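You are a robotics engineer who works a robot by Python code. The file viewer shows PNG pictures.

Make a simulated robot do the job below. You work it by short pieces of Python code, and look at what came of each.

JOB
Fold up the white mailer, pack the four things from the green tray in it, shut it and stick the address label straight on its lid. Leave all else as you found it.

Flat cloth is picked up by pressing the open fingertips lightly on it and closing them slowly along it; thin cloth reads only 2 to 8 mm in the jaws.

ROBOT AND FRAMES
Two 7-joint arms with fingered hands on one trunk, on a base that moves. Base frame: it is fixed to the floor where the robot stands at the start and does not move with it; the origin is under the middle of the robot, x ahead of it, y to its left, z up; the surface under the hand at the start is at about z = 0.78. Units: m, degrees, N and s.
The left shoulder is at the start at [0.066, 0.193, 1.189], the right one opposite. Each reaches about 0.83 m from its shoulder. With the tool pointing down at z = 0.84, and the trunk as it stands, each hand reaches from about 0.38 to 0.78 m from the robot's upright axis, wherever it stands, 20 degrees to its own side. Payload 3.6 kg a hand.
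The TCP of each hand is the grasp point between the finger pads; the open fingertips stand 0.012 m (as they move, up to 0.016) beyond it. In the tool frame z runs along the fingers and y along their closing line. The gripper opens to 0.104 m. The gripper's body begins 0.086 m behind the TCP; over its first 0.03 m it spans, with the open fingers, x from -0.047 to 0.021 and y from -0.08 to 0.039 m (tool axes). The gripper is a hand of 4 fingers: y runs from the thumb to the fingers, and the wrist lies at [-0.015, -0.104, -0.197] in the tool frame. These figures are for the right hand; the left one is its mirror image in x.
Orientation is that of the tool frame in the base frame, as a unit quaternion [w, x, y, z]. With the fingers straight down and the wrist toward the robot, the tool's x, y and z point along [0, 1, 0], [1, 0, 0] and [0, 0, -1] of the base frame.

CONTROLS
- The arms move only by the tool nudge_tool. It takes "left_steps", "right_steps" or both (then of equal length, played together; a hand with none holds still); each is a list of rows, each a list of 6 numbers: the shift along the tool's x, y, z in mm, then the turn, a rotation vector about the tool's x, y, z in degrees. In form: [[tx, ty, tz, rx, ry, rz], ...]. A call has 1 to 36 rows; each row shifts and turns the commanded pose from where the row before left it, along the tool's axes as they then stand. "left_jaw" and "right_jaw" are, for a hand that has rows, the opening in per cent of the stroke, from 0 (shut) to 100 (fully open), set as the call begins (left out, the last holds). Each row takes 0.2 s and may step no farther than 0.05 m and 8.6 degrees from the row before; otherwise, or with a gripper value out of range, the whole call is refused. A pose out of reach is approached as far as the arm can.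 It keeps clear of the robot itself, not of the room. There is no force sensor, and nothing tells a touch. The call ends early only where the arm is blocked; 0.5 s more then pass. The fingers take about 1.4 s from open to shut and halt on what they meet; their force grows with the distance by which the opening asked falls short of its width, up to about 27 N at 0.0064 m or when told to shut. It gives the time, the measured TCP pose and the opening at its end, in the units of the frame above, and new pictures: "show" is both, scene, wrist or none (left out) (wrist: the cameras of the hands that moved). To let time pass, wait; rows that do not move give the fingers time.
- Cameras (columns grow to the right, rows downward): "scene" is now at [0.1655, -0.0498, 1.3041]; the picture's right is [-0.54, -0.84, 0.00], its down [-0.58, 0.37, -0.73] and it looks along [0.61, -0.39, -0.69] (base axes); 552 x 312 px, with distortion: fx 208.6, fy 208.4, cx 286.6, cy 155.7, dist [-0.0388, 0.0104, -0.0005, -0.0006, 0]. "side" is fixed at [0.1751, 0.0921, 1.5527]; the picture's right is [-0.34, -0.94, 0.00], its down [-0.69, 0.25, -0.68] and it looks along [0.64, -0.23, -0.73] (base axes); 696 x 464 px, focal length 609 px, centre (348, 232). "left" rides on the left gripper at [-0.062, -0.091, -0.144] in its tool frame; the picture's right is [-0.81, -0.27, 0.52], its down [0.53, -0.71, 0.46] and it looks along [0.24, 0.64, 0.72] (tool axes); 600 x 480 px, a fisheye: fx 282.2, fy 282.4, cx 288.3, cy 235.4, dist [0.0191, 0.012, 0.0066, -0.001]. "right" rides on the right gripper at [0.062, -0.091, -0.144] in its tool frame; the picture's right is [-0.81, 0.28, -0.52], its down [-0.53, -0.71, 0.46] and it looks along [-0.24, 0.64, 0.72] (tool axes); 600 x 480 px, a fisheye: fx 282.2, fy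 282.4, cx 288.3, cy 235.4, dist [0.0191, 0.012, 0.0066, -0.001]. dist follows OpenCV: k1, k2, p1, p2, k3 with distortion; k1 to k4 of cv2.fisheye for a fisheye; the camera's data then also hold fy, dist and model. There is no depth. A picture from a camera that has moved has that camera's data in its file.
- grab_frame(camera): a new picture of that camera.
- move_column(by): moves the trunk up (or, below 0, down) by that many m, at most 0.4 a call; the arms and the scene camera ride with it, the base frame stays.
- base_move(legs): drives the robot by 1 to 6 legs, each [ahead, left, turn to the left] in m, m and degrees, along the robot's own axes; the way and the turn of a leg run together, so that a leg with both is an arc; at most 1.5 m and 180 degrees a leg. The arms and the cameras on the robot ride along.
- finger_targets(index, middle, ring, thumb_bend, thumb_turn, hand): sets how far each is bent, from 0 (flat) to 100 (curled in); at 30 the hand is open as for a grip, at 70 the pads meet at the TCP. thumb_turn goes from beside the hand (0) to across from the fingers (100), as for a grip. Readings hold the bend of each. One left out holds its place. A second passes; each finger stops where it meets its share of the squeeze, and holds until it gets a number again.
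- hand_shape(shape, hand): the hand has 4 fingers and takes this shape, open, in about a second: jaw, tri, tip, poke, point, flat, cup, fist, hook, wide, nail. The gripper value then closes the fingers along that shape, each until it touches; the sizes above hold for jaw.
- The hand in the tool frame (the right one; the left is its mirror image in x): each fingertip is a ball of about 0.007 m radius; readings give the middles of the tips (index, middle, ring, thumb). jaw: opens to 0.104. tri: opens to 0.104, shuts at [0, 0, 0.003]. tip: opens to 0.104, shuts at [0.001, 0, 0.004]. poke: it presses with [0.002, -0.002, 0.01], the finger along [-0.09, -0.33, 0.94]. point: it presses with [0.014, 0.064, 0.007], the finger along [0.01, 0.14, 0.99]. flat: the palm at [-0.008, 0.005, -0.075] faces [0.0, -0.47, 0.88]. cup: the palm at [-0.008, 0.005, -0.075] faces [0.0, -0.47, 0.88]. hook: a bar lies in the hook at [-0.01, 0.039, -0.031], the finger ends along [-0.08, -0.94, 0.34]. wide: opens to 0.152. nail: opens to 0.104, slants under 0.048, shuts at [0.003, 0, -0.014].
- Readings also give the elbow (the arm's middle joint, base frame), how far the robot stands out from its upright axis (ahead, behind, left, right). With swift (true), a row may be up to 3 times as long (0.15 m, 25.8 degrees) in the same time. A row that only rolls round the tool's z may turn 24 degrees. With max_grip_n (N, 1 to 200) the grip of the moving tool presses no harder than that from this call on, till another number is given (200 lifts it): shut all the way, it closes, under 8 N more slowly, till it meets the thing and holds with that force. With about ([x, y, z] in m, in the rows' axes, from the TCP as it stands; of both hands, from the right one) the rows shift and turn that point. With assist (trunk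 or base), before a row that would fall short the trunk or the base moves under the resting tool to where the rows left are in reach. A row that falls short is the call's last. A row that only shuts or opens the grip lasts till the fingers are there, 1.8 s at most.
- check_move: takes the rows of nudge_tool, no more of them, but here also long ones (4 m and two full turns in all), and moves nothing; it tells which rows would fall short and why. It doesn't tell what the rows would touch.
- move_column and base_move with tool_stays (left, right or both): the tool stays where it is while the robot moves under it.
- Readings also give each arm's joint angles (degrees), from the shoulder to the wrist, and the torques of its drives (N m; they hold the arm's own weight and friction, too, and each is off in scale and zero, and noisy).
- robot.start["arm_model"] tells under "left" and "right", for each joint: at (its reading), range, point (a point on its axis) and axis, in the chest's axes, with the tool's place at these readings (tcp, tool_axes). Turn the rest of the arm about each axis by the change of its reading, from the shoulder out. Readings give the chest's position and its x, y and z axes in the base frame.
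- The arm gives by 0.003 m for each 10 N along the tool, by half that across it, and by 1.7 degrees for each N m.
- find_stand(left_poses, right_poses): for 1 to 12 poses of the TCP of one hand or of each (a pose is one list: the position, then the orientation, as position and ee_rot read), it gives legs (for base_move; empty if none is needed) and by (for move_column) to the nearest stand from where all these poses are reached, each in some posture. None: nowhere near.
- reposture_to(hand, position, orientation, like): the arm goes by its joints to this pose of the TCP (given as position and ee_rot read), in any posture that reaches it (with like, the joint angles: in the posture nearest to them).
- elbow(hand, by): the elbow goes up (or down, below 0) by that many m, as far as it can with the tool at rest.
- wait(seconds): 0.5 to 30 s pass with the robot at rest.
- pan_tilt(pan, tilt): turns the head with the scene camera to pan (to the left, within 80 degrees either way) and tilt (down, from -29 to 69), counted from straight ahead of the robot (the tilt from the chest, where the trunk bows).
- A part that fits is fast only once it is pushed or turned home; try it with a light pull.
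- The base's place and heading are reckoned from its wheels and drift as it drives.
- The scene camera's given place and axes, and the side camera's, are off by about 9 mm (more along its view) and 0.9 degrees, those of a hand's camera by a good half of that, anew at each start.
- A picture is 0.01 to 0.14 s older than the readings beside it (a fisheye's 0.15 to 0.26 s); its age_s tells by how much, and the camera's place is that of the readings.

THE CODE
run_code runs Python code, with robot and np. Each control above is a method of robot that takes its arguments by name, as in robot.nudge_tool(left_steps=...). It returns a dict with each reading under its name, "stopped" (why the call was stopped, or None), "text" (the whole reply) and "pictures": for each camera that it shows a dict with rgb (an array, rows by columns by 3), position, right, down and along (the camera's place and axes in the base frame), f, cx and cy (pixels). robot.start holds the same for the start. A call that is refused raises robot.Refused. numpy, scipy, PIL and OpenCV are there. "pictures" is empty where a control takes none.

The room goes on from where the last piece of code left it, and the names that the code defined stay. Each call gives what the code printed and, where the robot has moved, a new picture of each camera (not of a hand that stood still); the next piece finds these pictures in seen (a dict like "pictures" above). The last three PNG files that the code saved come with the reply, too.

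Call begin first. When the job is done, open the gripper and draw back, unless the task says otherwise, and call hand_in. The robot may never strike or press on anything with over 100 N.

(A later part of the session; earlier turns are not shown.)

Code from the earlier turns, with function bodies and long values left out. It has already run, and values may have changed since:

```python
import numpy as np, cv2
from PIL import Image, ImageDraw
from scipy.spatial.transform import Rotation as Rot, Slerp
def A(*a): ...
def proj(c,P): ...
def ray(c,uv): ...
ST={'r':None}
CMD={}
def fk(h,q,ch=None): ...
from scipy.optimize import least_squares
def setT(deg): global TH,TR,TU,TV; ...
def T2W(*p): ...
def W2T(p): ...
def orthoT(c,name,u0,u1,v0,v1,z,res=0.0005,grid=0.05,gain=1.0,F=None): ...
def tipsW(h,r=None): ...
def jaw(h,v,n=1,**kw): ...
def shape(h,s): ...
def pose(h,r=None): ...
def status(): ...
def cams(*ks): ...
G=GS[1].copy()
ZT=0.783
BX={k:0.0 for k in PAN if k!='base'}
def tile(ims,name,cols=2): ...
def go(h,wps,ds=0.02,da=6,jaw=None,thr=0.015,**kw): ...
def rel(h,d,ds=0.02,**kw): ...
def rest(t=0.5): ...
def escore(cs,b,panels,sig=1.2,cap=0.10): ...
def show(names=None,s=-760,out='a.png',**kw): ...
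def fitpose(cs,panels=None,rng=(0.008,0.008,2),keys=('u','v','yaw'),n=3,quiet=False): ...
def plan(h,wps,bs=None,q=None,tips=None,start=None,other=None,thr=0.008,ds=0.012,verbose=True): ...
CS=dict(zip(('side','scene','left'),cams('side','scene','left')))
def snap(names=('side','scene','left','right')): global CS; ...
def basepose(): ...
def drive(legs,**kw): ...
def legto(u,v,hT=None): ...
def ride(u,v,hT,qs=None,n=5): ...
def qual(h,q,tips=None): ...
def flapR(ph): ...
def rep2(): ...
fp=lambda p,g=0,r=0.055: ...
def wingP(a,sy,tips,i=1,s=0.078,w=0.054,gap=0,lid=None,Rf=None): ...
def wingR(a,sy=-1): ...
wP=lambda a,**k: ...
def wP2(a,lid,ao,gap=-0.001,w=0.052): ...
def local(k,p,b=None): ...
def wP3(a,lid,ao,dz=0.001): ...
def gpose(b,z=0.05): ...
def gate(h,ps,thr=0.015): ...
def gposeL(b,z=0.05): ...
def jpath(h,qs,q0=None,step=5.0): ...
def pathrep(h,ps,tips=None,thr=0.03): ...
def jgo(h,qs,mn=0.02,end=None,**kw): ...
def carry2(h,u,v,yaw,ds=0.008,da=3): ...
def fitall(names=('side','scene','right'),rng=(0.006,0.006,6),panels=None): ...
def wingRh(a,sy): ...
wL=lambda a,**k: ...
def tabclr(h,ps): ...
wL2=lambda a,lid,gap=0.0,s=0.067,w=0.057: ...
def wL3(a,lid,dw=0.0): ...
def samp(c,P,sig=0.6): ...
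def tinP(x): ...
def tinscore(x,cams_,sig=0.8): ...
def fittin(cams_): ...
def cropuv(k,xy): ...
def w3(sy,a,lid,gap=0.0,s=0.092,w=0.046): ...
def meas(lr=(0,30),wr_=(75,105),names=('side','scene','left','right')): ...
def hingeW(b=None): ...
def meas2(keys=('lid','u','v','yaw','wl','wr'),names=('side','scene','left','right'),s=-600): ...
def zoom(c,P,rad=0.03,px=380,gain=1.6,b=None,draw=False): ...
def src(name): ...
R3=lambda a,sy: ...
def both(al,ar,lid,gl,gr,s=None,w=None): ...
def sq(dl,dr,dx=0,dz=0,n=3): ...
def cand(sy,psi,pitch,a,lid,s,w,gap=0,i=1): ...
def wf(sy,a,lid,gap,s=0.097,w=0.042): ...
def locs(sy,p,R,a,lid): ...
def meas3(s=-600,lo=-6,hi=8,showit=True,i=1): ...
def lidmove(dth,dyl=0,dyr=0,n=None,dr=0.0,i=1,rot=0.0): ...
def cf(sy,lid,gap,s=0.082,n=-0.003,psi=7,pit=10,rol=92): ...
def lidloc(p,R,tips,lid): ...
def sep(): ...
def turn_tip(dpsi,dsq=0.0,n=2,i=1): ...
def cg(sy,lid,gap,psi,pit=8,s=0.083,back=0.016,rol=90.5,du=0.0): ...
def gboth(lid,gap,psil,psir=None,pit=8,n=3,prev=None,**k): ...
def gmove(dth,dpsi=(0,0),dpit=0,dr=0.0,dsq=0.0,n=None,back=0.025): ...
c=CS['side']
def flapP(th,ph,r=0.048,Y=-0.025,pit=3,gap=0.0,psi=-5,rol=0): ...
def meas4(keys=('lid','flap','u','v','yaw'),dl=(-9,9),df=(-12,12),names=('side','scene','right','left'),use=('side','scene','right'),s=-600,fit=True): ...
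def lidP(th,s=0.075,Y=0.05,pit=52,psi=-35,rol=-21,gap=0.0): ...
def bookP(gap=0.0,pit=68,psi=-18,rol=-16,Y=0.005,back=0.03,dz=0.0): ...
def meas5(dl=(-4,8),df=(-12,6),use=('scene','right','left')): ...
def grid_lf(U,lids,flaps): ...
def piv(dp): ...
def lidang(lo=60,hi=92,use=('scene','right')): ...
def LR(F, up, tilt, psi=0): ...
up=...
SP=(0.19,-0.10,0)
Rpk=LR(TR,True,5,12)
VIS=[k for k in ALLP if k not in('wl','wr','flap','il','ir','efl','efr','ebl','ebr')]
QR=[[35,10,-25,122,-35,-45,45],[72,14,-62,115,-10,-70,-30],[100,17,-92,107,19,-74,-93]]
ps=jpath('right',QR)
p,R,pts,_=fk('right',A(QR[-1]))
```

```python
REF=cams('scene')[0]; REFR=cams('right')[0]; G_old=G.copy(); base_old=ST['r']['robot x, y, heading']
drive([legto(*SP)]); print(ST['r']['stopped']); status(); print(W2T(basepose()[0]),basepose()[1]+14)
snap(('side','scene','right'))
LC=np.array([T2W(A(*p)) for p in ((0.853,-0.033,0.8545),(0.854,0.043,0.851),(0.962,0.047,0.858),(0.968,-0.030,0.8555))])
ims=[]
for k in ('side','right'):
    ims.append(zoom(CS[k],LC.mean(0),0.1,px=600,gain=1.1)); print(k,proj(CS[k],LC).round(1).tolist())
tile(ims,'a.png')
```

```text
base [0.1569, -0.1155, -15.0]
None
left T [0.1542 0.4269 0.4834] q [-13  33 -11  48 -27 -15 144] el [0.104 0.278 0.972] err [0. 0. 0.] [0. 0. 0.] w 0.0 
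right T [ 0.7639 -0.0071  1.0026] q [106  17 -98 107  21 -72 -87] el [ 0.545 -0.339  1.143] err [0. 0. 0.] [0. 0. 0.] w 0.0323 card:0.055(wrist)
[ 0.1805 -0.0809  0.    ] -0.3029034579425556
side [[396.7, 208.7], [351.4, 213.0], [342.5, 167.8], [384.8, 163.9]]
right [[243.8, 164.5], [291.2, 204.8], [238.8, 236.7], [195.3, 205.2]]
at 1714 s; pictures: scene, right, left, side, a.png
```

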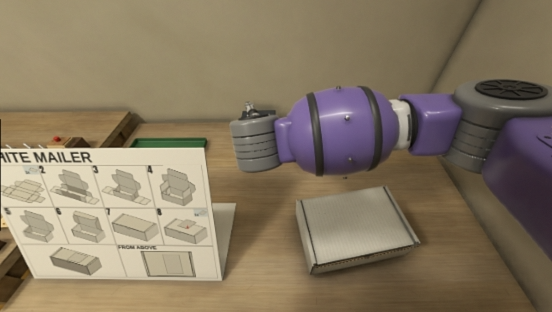

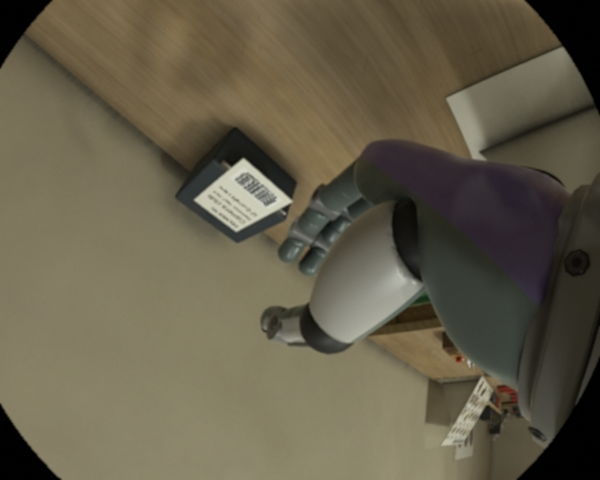

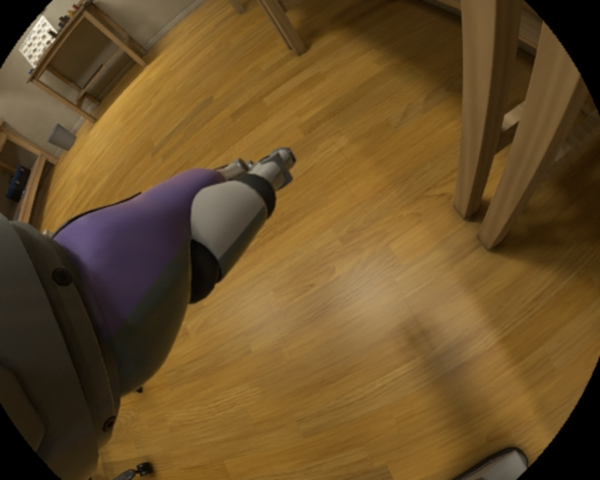

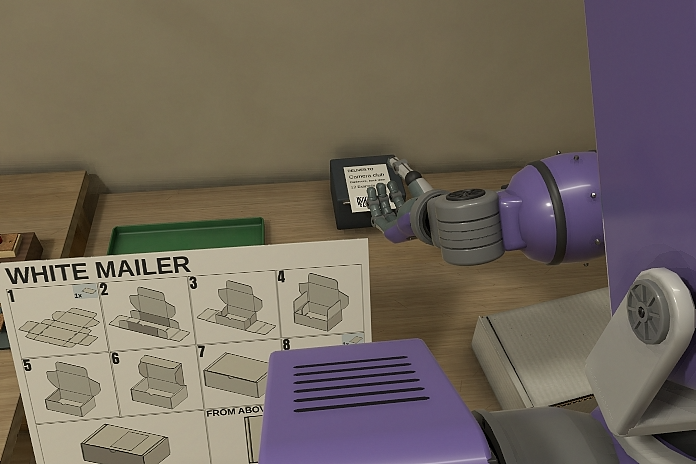

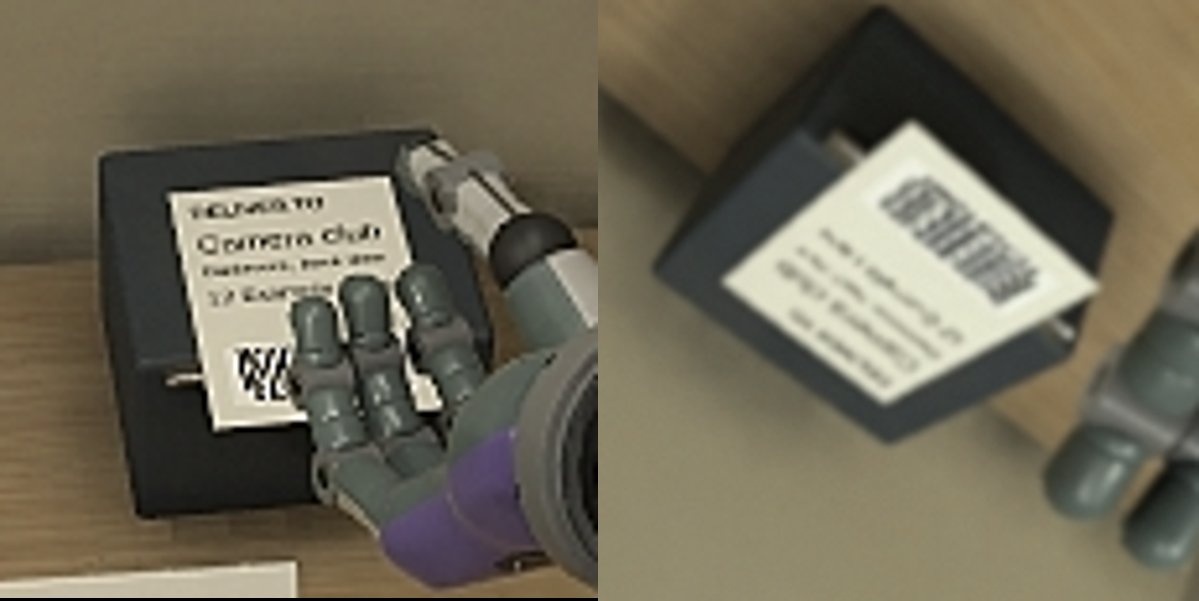

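```python
print(src('proj')[1] if src('proj') else ''); print(src('onz')[1] if src('onz') else ''); print(src('tri')[1] if src('tri') else '')
VW=[CS['right']]
for P_,tl,ps_ in (((0.775,-0.035,0.94),5,10),((0.80,-0.06,0.89),5,15),((0.80,-0.005,0.875),5,8)):
    wp=[(T2W(A(*P_)),LR(TR,True,tl,ps_))]
    plan('right',wp)
    r=go('right',wp,ds=0.015); rest(); VW.append(cams('right')[0])
status()
tile([zoom(c,LC.mean(0),0.09,px=500,gain=1.1) for c in VW],'a.png')
```

```text
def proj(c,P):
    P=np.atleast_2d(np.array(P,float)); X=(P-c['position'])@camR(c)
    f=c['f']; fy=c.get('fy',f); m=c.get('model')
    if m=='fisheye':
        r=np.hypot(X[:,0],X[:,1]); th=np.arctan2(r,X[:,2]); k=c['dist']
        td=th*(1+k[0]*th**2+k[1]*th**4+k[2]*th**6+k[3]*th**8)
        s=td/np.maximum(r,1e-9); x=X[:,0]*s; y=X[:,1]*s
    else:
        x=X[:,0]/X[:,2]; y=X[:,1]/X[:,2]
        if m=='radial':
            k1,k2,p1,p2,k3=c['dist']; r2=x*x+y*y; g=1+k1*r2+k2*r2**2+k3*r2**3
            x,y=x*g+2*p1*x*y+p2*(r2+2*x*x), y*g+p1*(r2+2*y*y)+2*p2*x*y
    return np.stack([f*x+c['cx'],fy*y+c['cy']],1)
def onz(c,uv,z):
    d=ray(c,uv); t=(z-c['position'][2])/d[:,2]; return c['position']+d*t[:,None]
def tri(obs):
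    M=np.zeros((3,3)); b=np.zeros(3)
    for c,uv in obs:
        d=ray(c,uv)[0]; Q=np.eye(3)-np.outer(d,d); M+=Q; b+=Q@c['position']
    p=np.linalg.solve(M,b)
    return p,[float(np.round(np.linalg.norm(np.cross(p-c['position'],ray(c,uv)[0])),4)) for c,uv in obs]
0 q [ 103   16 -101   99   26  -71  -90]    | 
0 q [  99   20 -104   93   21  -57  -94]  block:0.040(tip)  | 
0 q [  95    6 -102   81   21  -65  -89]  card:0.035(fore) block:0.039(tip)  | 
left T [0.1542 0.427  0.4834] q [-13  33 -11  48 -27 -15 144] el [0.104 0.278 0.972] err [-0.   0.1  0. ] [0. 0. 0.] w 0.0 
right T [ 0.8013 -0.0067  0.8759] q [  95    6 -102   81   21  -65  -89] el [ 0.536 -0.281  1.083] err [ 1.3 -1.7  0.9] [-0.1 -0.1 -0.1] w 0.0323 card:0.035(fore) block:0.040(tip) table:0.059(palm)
at 1719 s; pictures: scene, right, side, a.png
```

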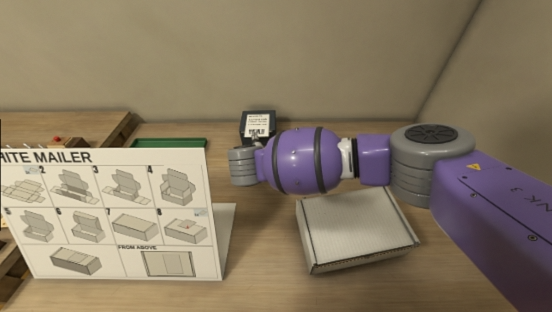

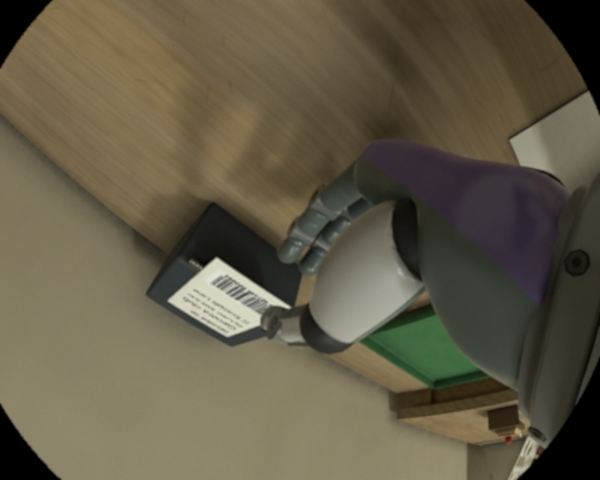

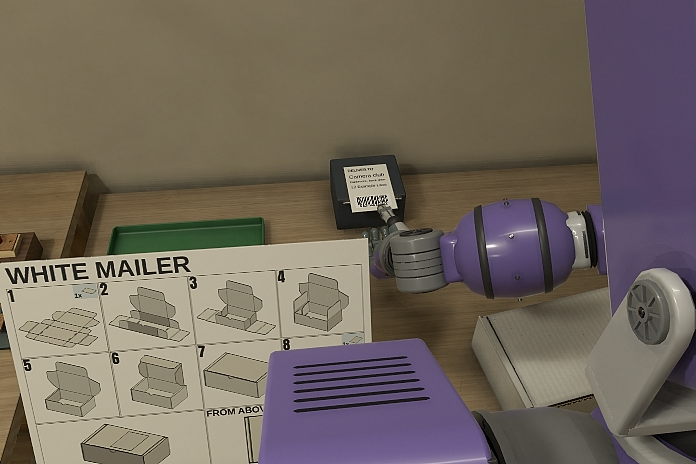

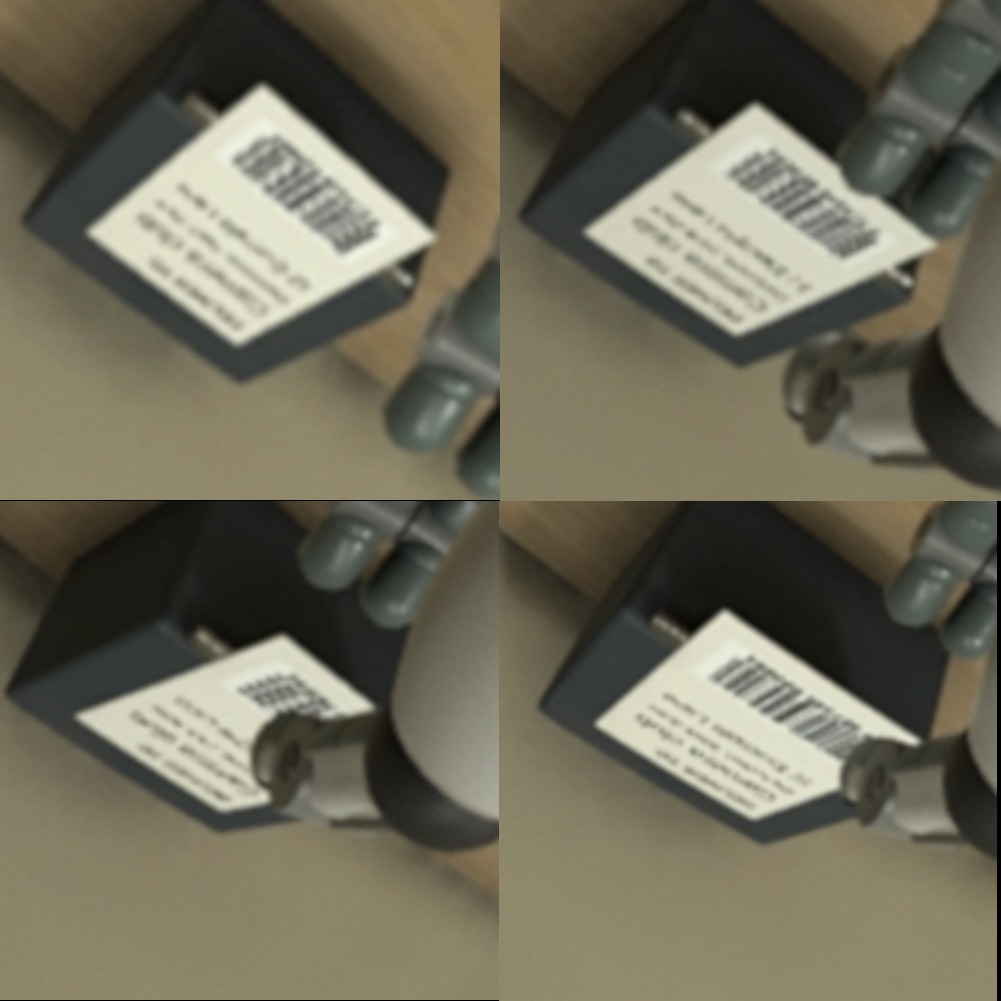

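```python
from scipy.ndimage import map_coordinates, gaussian_filter
def lframe(x): return Rot.from_rotvec(x[3:6]).as_matrix()@TR
def lcorn(x,L=None,W=None):
    F=lframe(x); L=x[6] if L is None else L; W=x[7] if W is None else W
    return np.array([x[:3]+F@A(a*L/2,b*W/2,0) for a,b in ((-1,-1),(-1,1),(1,1),(1,-1))])
def edgepts(c,C,srch=7,thr=60,n=24,sign=1,edges=(0,1,2,3)):
    g=gaussian_filter(c['rgb'].astype(float).mean(2),0.6); out=[]; cen=proj(c,C.mean(0))[0]
    for e in edges:
        P=C[e]+(C[(e+1)%4]-C[e])*np.linspace(0.08,0.92,n)[:,None]; U_=proj(c,P); T_=np.gradient(U_,axis=0); T_/=np.linalg.norm(T_,axis=1)[:,None]
        for u,t in zip(U_,T_):
            nn=A(-t[1],t[0]); nn=nn if nn@(u-cen)>0 else -nn
            s=np.arange(-srch,srch+.01,0.25); v=map_coordinates(g,[u[1]+s*nn[1],u[0]+s*nn[0]],order=1,mode='nearest')
            d=sign*(v[:-12]-v[12:]); i=d.argmax()
            if d[i]>thr and 0<i<len(d)-1:
                w=np.clip(d-0.7*d[i],0,None); w[np.abs(np.arange(len(d))-i)>8]=0; out.append((e,u+nn*((s[6:-6]*w).sum()/w.sum())))
    return out
def fitlabel(views,x0,free=range(8),srch=(8,3),thr=70,edges=(0,1,2,3),sign=1):
    x=A(x0).copy(); free=list(free)
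    for sr in srch:
        C=lcorn(x); ob=[]
        for c in views:
            ep=edgepts(c,C,sr,thr,sign=sign,edges=edges)
            if ep: ob.append((c,A([e for e,_ in ep]).astype(int),ray(c,A([u for _,u in ep]))))
        def res(y):
            z=x.copy(); z[free]=y; C=lcorn(z); o=[]
            for c,E,Dd in ob:
                N=np.cross(C-c['position'],np.roll(C,-1,0)-c['position']); N/=np.linalg.norm(N,axis=1)[:,None]; o.append((N[E]*Dd).sum(1)*c['f'])
            return np.concatenate(o)
        s=least_squares(res,x[free],loss='cauchy',f_scale=0.5,x_scale=A([.001]*3+[.01]*3+[.001]*2)[free]); x[free]=s.x
    F=TR.T@lframe(x)
    print('n',len(s.fun),'med px %.2f'%np.median(np.abs(s.fun)),'ctr',W2T(x[:3]).round(4),'yaw %.1f pitch %.1f roll %.1f'%(np.degrees(np.arctan2(F[1,0],F[0,0])),-np.degrees(np.arcsin(F[2,0])),np.degrees(np.arcsin(F[2,1]))),'size',x[6:].round(4))
    return x
x0=np.r_[LC.mean(0),0,0,0,0.112,0.077]
XL=fitlabel(VW,x0,srch=(12,5,3)); print(np.array([W2T(p) for p in lcorn(XL)]).round(4))
x1=XL.copy(); x1[3:5]=0; XL2=fitlabel(VW,x1,free=(0,1,2,5,6,7),srch=(4,3)); print(np.array([W2T(p) for p in lcorn(XL2)]).round(4))
def drawl(c,x,rad=0.09,px=500,extra=None):
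    C=lcorn(x); U_=proj(c,C); cen=U_.mean(0); h=max(np.abs(U_-cen).max()*1.5,40); box=tuple(int(v) for v in (cen[0]-h,cen[1]-h,cen[0]+h,cen[1]+h)); s=px/(box[2]-box[0])
    im=up(c['rgb'],None,box,s); d=ImageDraw.Draw(im)
    for e in range(4):
        for u in proj(c,C[e]+(C[(e+1)%4]-C[e])*np.linspace(0,1,14)[:,None]):
            X=(u+.5-box[:2])*s; d.ellipse([X[0]-1,X[1]-1,X[0]+1,X[1]+1],fill=(255,0,0))
    if extra is not None:
        for u in proj(c,extra):
            X=(u+.5-box[:2])*s; d.ellipse([X[0]-4,X[1]-4,X[0]+4,X[1]+4],outline=(0,255,255))
    return im
from PIL import ImageDraw
tile([drawl(c,XL2) for c in VW],'a.png')
orthoT(VW[3],'o1.png',0.83,1.0,-0.08,0.08,W2T(XL2[:3])[2]-0.001,res=0.00025,grid=0.01,gain=2.5);
```

```text
n 331 med px 0.18 ctr [ 0.9036 -0.0004  0.8555] yaw 0.9 pitch -0.2 roll 0.2 size [0.1177 0.0775]
[[ 0.8454 -0.0401  0.8551]
 [ 0.8442  0.0374  0.8554]
 [ 0.9618  0.0392  0.8558]
 [ 0.9631 -0.0382  0.8555]]
n 331 med px 0.19 ctr [ 0.9038 -0.0004  0.8554] yaw 1.0 pitch -0.0 roll 0.0 size [0.1184 0.0777]
[[ 0.8453 -0.0402  0.8554]
 [ 0.844   0.0375  0.8554]
 [ 0.9623  0.0395  0.8554]
 [ 0.9636 -0.0382  0.8554]]
at 1719 s; pictures: a.png, o1.png
```

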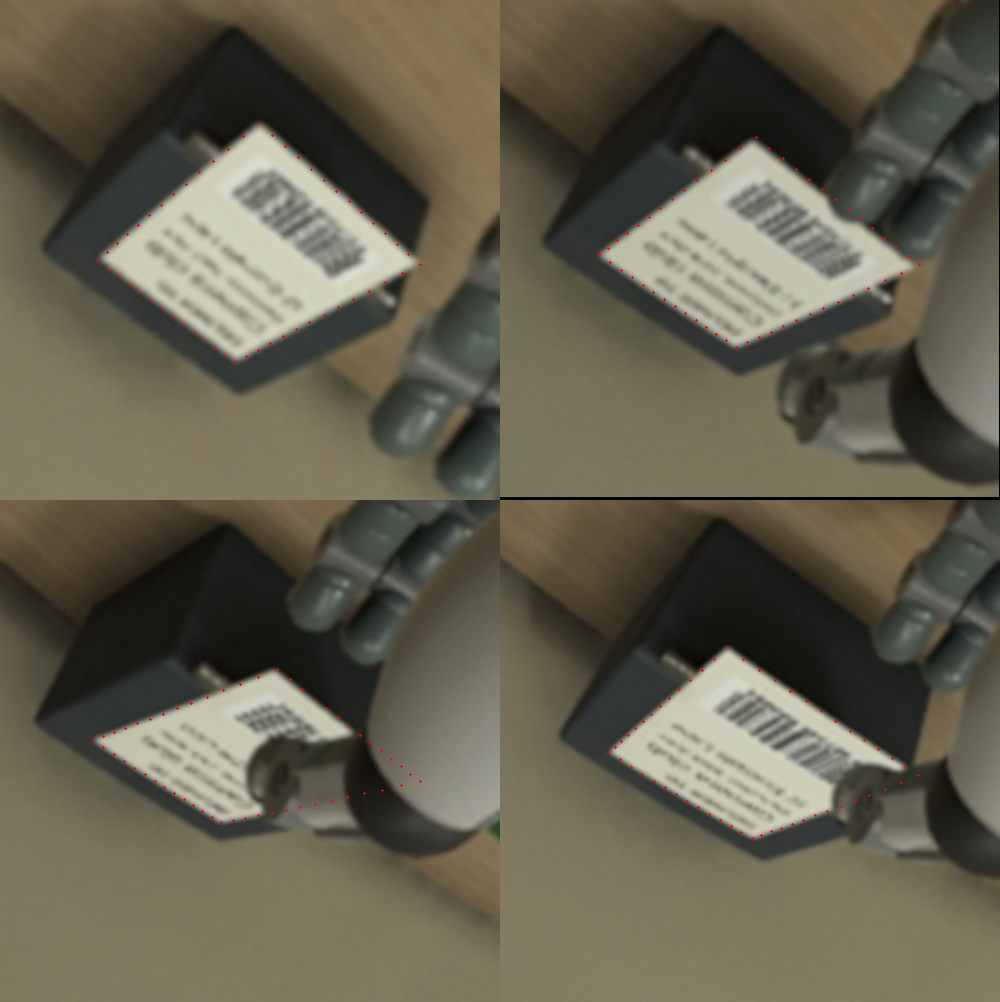

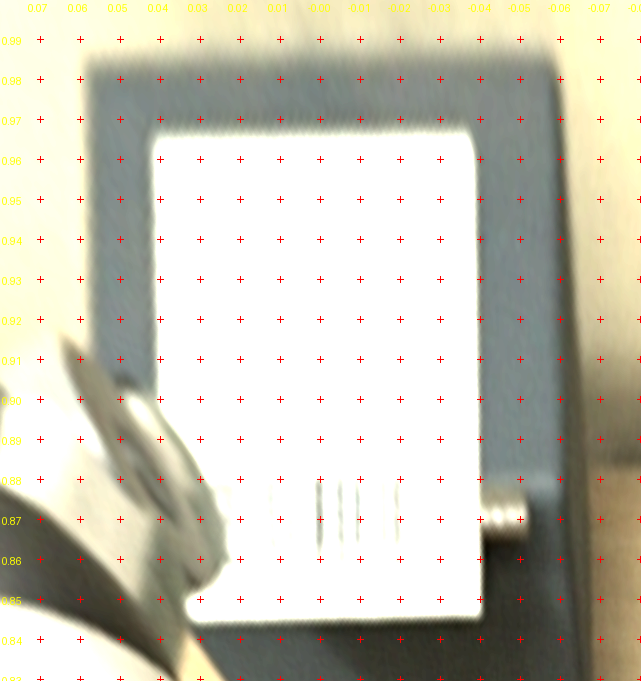

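```python
XL=XL2; FLb=lframe(XL); front=XL[:3]-FLb[:,0]*0.058
Rg=LR(FLb,True,4,9); Pg=front+FLb[:,0]*0.010
print(W2T(Pg))
wp=[(Pg-FLb[:,0]*0.045,Rg),(Pg-FLb[:,0]*0.025,Rg)]
plan('right',wp)
r=go('right',wp,ds=0.01); rest(); status(); print(W2T(pose('right')[0]-(Pg-FLb[:,0]*0.025))*1000)
c=cams('right')[0]; x=fitlabel([c],XL,free=(0,1,2,5),srch=(4,3))
tile([drawl(c,XL,px=700,extra=tipsW('right')),zoom(cams('side')[0],front,0.08,px=700,gain=1.2)],'a.png')
```

```text
[ 0.8558 -0.0012  0.8554]
0 q [  93    5 -103   76   18  -59  -90]  card:0.041(fore) block:0.028(tip)  | 
1 q [  94    3 -103   70   20  -56  -92]  block:0.008(tip)  | 
Traceback (most recent call last):
  File "code316", line 6, in <module>
    r=go('right',wp,ds=0.01); rest(); status(); print(W2T(pose('right')[0]-(Pg-FLb[:,0]*0.025))*1000)
  File "code209", line 9, in gate
    if bad: raise RuntimeError('gate %s %s'%(h,fmtc(worst)))
            ^^^^^^^^^^^^^^^^^^^^^^^^^^^^^^^^^^^^^^^^^^^^^^^^
RuntimeError: gate right card:0.039(fore) block:0.008(tip) table:0.037(palm)
at 1719 s; pictures: none, as the robot has not moved
```

```python
r=go('right',wp,ds=0.01,thr=None); rest(); status(); print(W2T(pose('right')[0]-(Pg-FLb[:,0]*0.025))*1000)
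c=cams('right')[0]; x=fitlabel([c],XL,free=(0,1,2,5),srch=(4,3))
tile([drawl(c,XL,px=700,extra=tipsW('right')),zoom(cams('side')[0],front,0.08,px=700,gain=1.2)],'a.png')
```

```text
left T [0.1542 0.427  0.4834] q [-13  33 -11  48 -27 -15 144] el [0.104 0.278 0.972] err [-0.   0.1  0. ] [0. 0. 0.] w 0.0 
right T [ 0.832  -0.0024  0.8555] q [  94    4 -102   70   20  -56  -93] el [ 0.53  -0.269  1.077] err [ 1.2 -0.8  0.1] [-0.1 -0.   0.1] w 0.0323 card:0.060(fore) block:0.008(tip) table:0.038(palm)
[ 1.1522 -0.82    0.0958]
n 79 med px 0.11 ctr [ 0.905  -0.0003  0.8553] yaw 1.0 pitch -0.0 roll 0.0 size [0.1184 0.0777]
at 1721 s; pictures: scene, right, side, a.png
```

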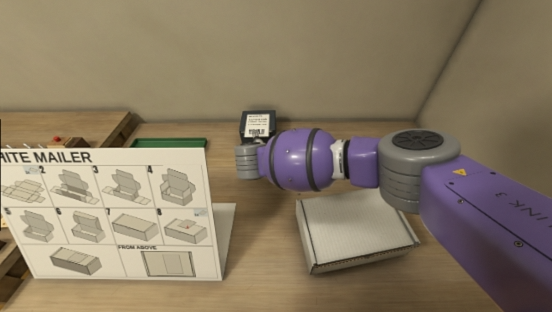

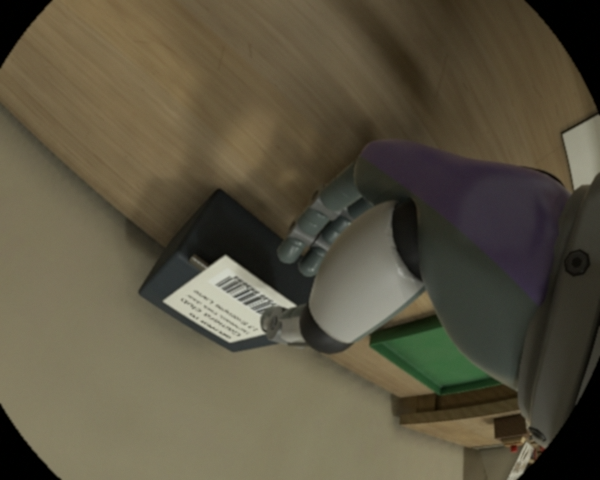

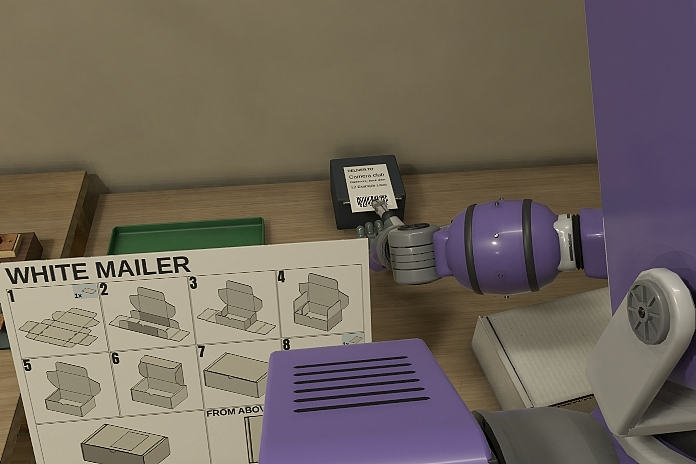

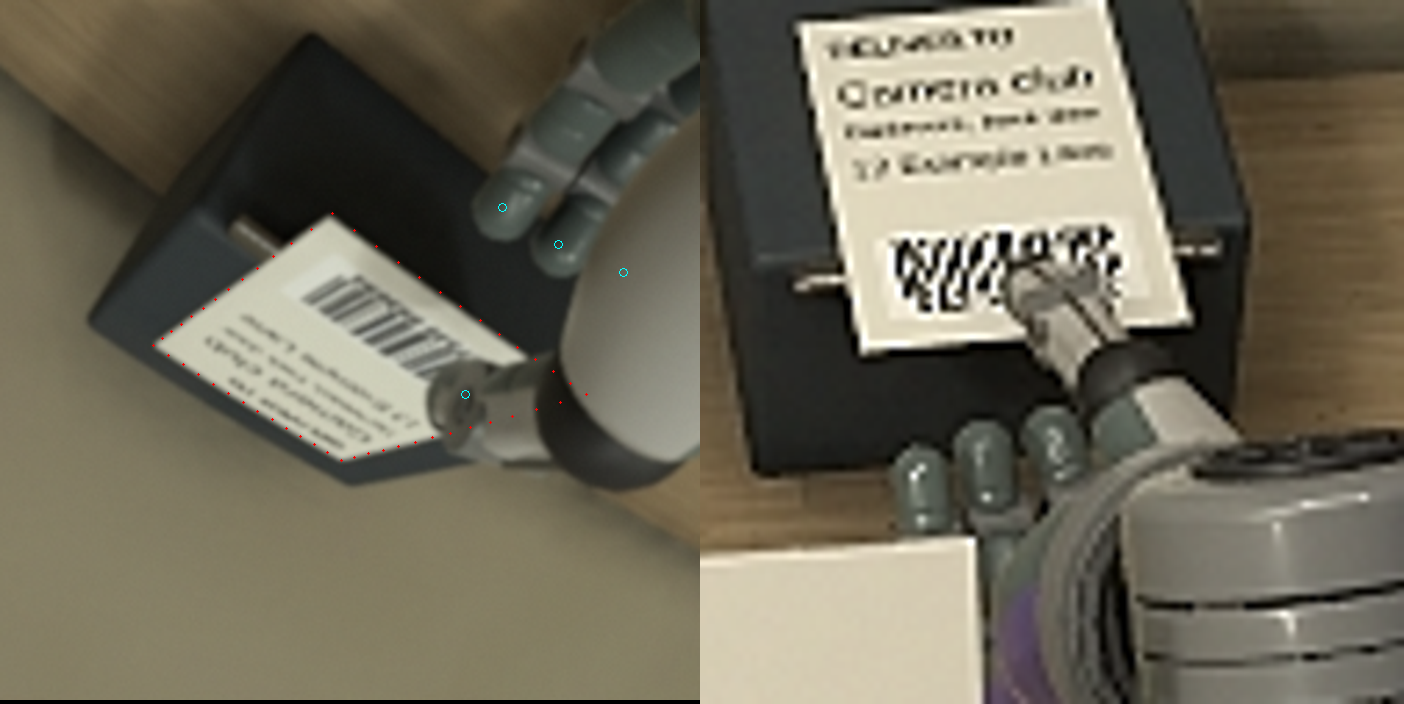

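```python
r=go('right',[(Pg+FLb[:,0]*0.0,Rg)],ds=0.006,thr=None); rest(); print(W2T(pose('right')[0]-Pg)*1000)
print(src('jaw')[1] if src('jaw') else '')
jaw('right',10,n=4,max_grip_n=14); rest(); c1=cams('right')[0]; t1=tipsW('right'); print(ST['r']['right_fingertips'])
jaw('right',0,n=8,max_grip_n=14); rest(); print(ST['r']['right_width'],ST['r']['right_fingertips'],ST['r']['right_bend']); status()
c=cams('right')[0]; x=fitlabel([c],XL,free=(0,1,2,3,4,5),srch=(4,3))
tile([drawl(c1,XL,px=600,extra=t1),drawl(c,XL,px=600,extra=tipsW('right')),zoom(cams('side')[0],front,0.08,px=600,gain=1.2)],'a.png')
```

```text
[-1.0007 -0.8299  1.4958]

[[0.0062, 0.0118, 0.0036], [-0.0117, 0.0119, 0.0038], [-0.027, 0.0131, 0.0], [0.0006, -0.014, 0.003]]
0.0 [[0.0057, 0.0043, 0.0026], [-0.0102, 0.0036, 0.003], [-0.0284, 0.0032, 0.0007], [-0.0008, -0.0059, 0.002]] [71.0, 71.0, 71.0, 70.0, 100.0]
left T [0.1541 0.427  0.4834] q [-13  33 -11  48 -27 -15 144] el [0.104 0.278 0.972] err [-0.1  0.1  0. ] [0. 0. 0.] w 0.0 
right T [ 0.8547 -0.002   0.8571] q [  94    1 -102   63   22  -51  -96] el [ 0.532 -0.255  1.079] err [-1.1 -0.9  1.7] [-0.2 -0.2  0.3] w 0.0 card:0.076(fore) block:-0.008(tip) table:0.038(palm)
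n 55 med px 0.04 ctr [0.9217 0.0041 0.846 ] yaw -1.4 pitch -4.9 roll 1.9 size [0.1184 0.0777]
at 1728 s; pictures: scene, right, side, a.png
```

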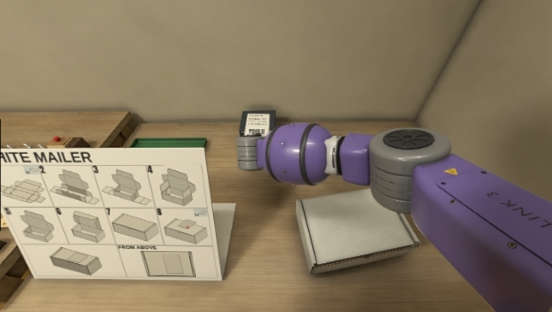

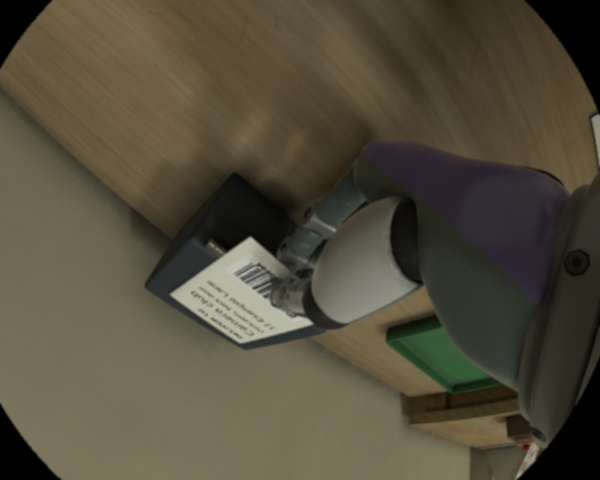

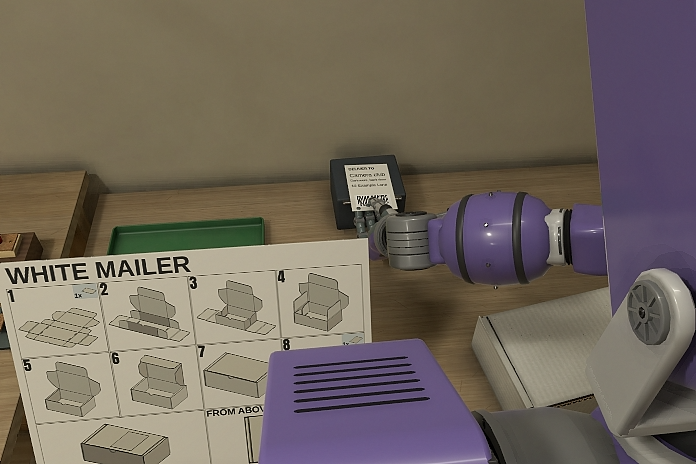

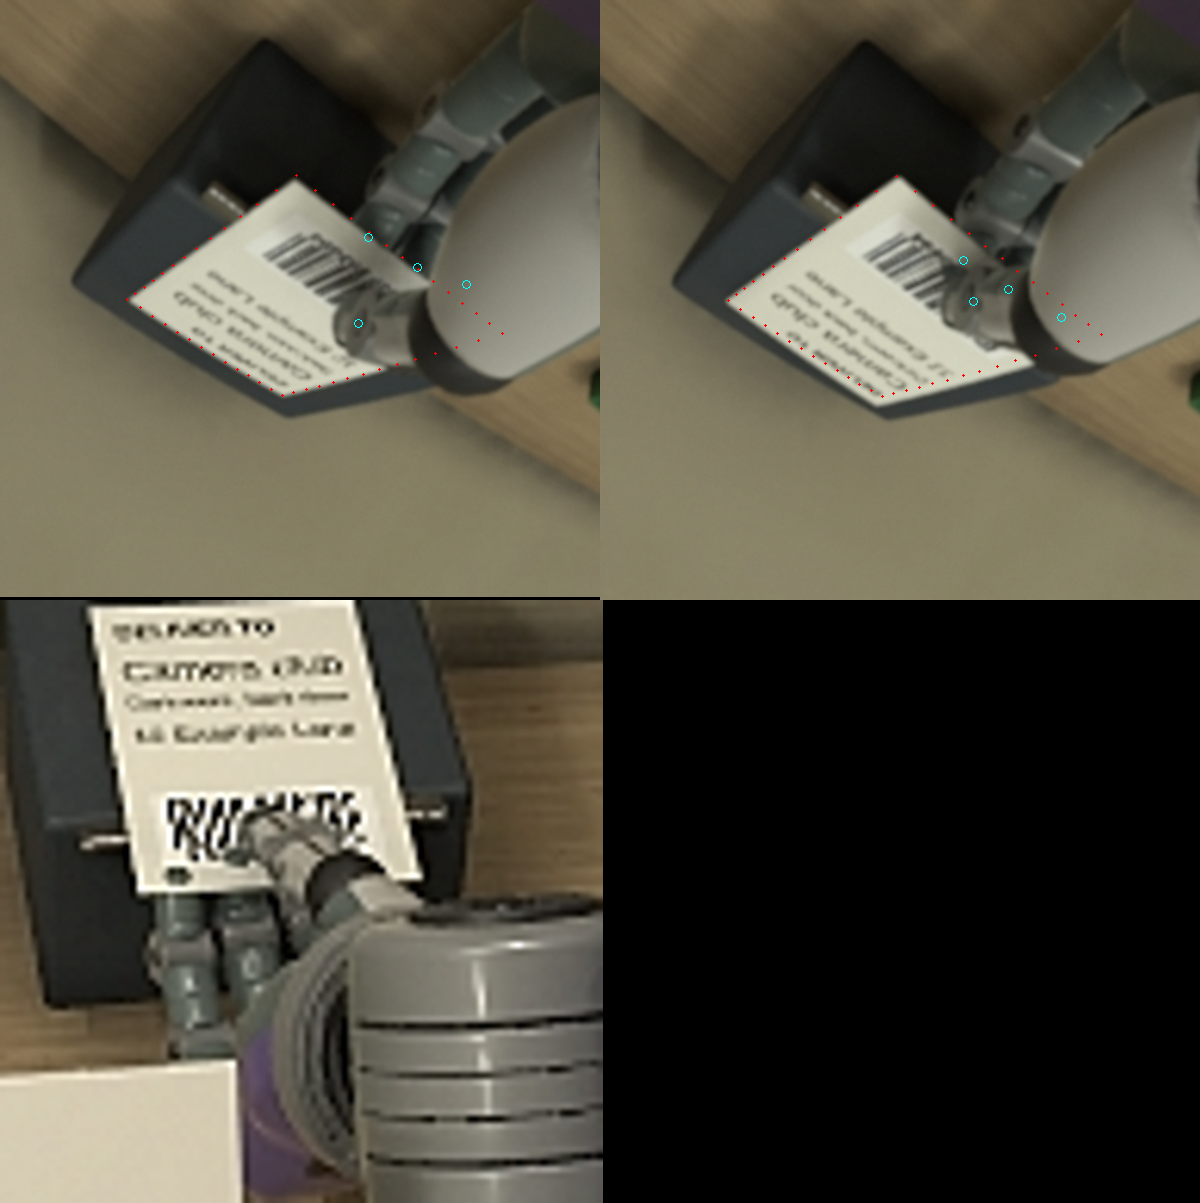

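```python
cA=c; sA=cams('side')[0]
r=rel('right',A(0,0,0.012),ds=0.002,thr=None); rest(); status(); print(ST['r']['right_fingertips'])
c=cams('right')[0]; sB=cams('side')[0]
xg=XL.copy(); xg[2]+=0.014
tile([drawl(cA,XL,px=600),drawl(c,xg,px=600,extra=tipsW('right')),zoom(sA,XL[:3],0.1,px=600,gain=1.2),zoom(sB,XL[:3],0.1,px=600,gain=1.2)],'a.png')
```

```text
left T [0.1542 0.427  0.4834] q [-13  33 -11  48 -27 -15 144] el [0.104 0.278 0.972] err [-0.   0.1  0. ] [0. 0. 0.] w 0.0 
right T [ 0.8561 -0.0019  0.8664] q [  95    2 -101   64   23  -52  -97] el [ 0.532 -0.258  1.084] err [ 0.3 -0.8 -1. ] [-0.1 -0.2  0.2] w 0.0 card:0.072(fore) block:-0.008(tip) table:0.049(palm)
[[0.0049, 0.0068, 0.0041], [-0.0102, 0.0036, 0.003], [-0.0269, 0.0012, -0.001], [-0.0001, -0.0063, 0.0022]]
at 1730 s; pictures: scene, right, side, a.png
```

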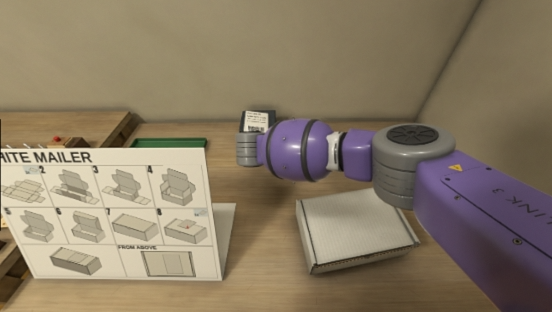

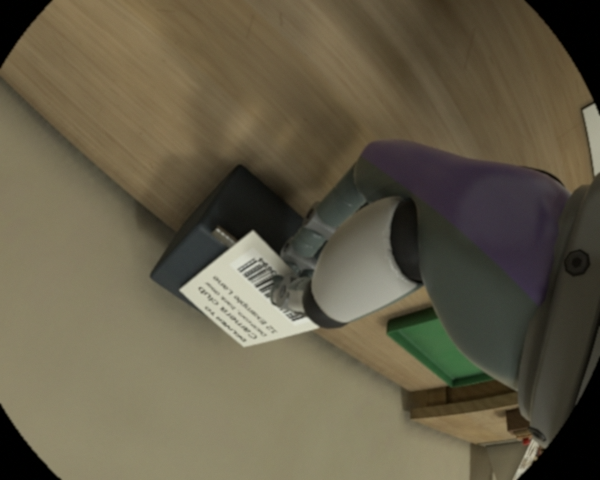

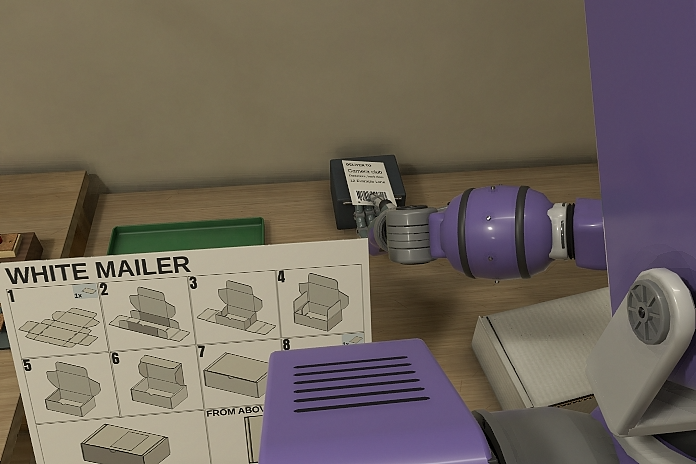

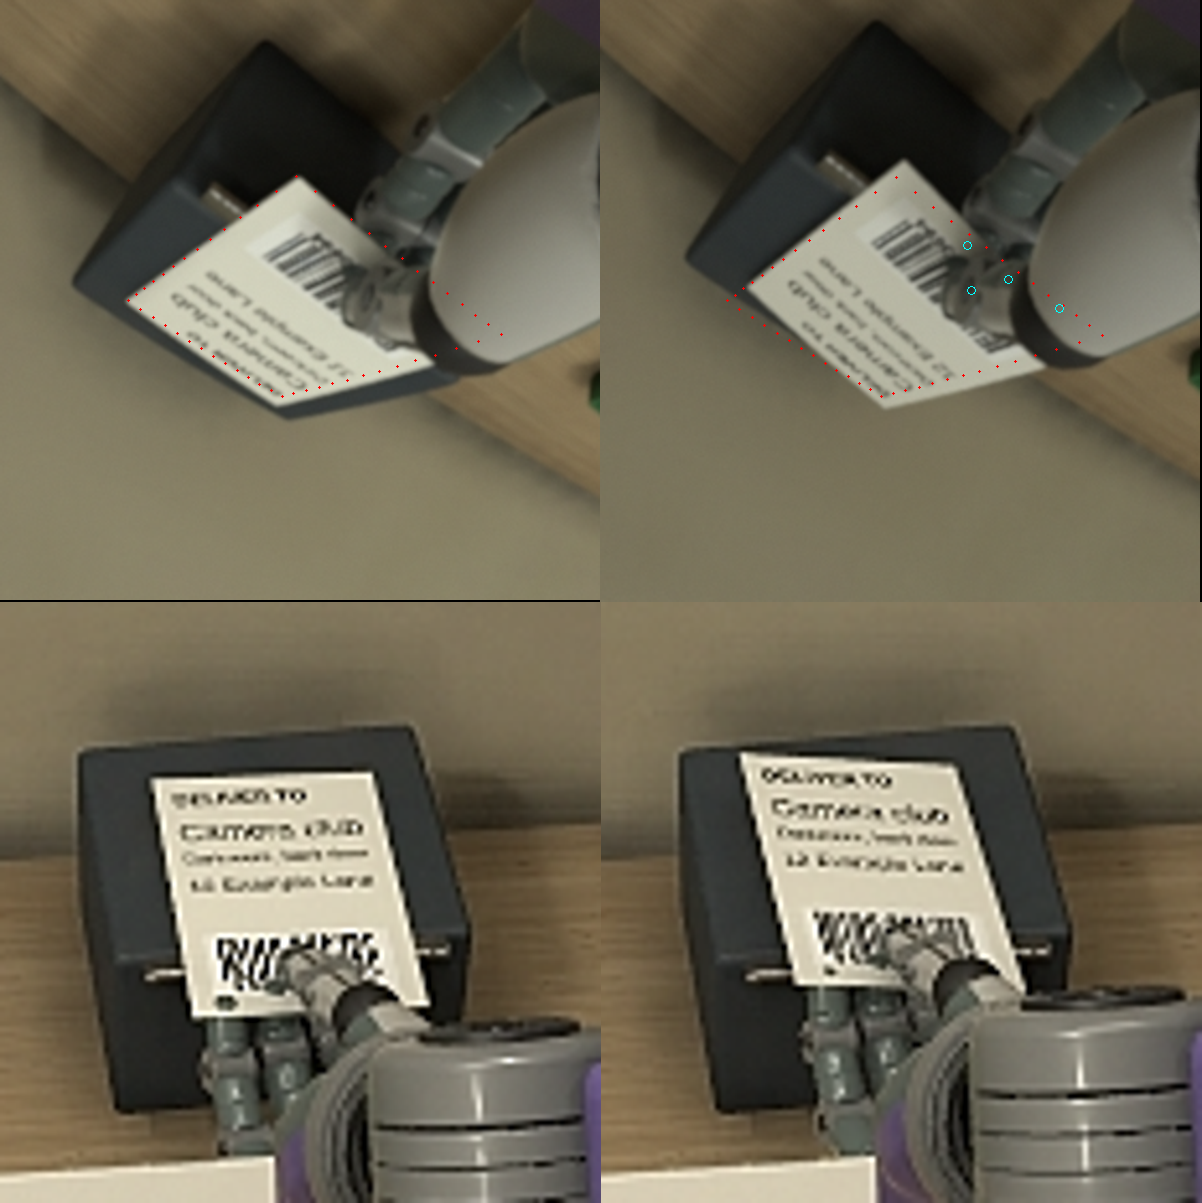

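```python
def tohand(x):
    p,R=pose('right'); return R.T@(x[:3]-p), R.T@lframe(x)
def fromhand(H,p=None,R=None):
    if p is None: p,R=pose('right')
    return np.r_[p+R@H[0],Rot.from_matrix(R@H[1]@TR.T).as_rotvec(),0.1184,0.0777]
def hrep(H):
    e=Rot.from_matrix(LR(np.eye(3),True,0,0)@H[1]).as_euler('ZYX',degrees=True); print('in hand ctr',(H[0]*1000).round(1),'yaw,pitch,roll',e.round(1),'front',((H[0]-H[1][:,0]*0.0585)*1000).round(1))
xg=XL.copy(); xg[2]+=0.012; xg[3:6]=(Rot.from_rotvec(FLb[:,0]*np.radians(11))*Rot.from_rotvec(XL[3:6])).as_rotvec()
def mask_edges(c,C,srch,thr,sign=1,edges=(0,1,2,3)): return edgepts(c,C,srch,thr,sign=sign,edges=edges)
x=fitlabel([c],xg,free=range(6),srch=(8,5,3,2),thr=35); H0=tohand(x); hrep(H0)
r=go('right',[(CMD['right'][0]+T2W(A(-0.03,-0.025,0.07))-T2W(A(0,0,0)),None)],ds=0.008,thr=None); rest(); status(); print(ST['r']['right_fingertips'])
c2=cams('right')[0]; x2=fitlabel([c2],fromhand(H0),free=range(6),srch=(6,3,2),thr=30); H1=tohand(x2); hrep(H1)
rest(5.0); c3=cams('right')[0]; x3=fitlabel([c3],fromhand(H1),free=range(6),srch=(6,3,2),thr=30); H2=tohand(x3); hrep(H2)
tile([drawl(c,x,px=600),drawl(c3,x3,px=600,extra=tipsW('right')),drawl(cams('side')[0],x3,px=600),drawl(cams('scene')[0],x3,px=600)],'a.png')
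```

```text
n 76 med px 0.02 ctr [0.9052 0.0016 0.8673] yaw 2.8 pitch 0.9 roll 11.3 size [0.1184 0.0777]
in hand ctr [ 5.1 -4.2 48.7] yaw,pitch,roll [-7.3 -2.9 11.2] front [-2.4 -1.2 -9.2]
left T [0.1542 0.4269 0.4834] q [-13  33 -11  48 -27 -15 144] el [0.104 0.278 0.972] err [0. 0. 0.] [0. 0. 0.] w 0.0 
right T [ 0.8265 -0.0253  0.9389] q [ 103   12 -100   86   28  -64  -95] el [ 0.544 -0.31   1.126] err [0.7 0.8 1.5] [-0.1 -0.   0.3] w 0.0 card:0.058(fore) block:0.068(tip)
[[0.0053, 0.0052, 0.0032], [-0.0102, 0.0036, 0.003], [-0.0278, 0.0009, 0.0003], [-0.0001, -0.0063, 0.0022]]
n 51 med px 0.01 ctr [ 0.8502 -0.0314  0.9546] yaw 3.5 pitch 6.2 roll 10.7 size [0.1184 0.0777]
in hand ctr [ 10.  -17.3  21.1] yaw,pitch,roll [-6.7  2.2 10.7] front [  3.2 -19.5 -37. ]
n 76 med px 0.01 ctr [ 0.8744 -0.0238  0.9375] yaw 1.8 pitch 0.8 roll 10.0 size [0.1184 0.0777]
in hand ctr [ 7.1 -2.1 47.5] yaw,pitch,roll [-8.4 -3.2 10.1] front [ -1.5   1.2 -10.3]
at 1738 s; pictures: scene, right, side, a.png
```

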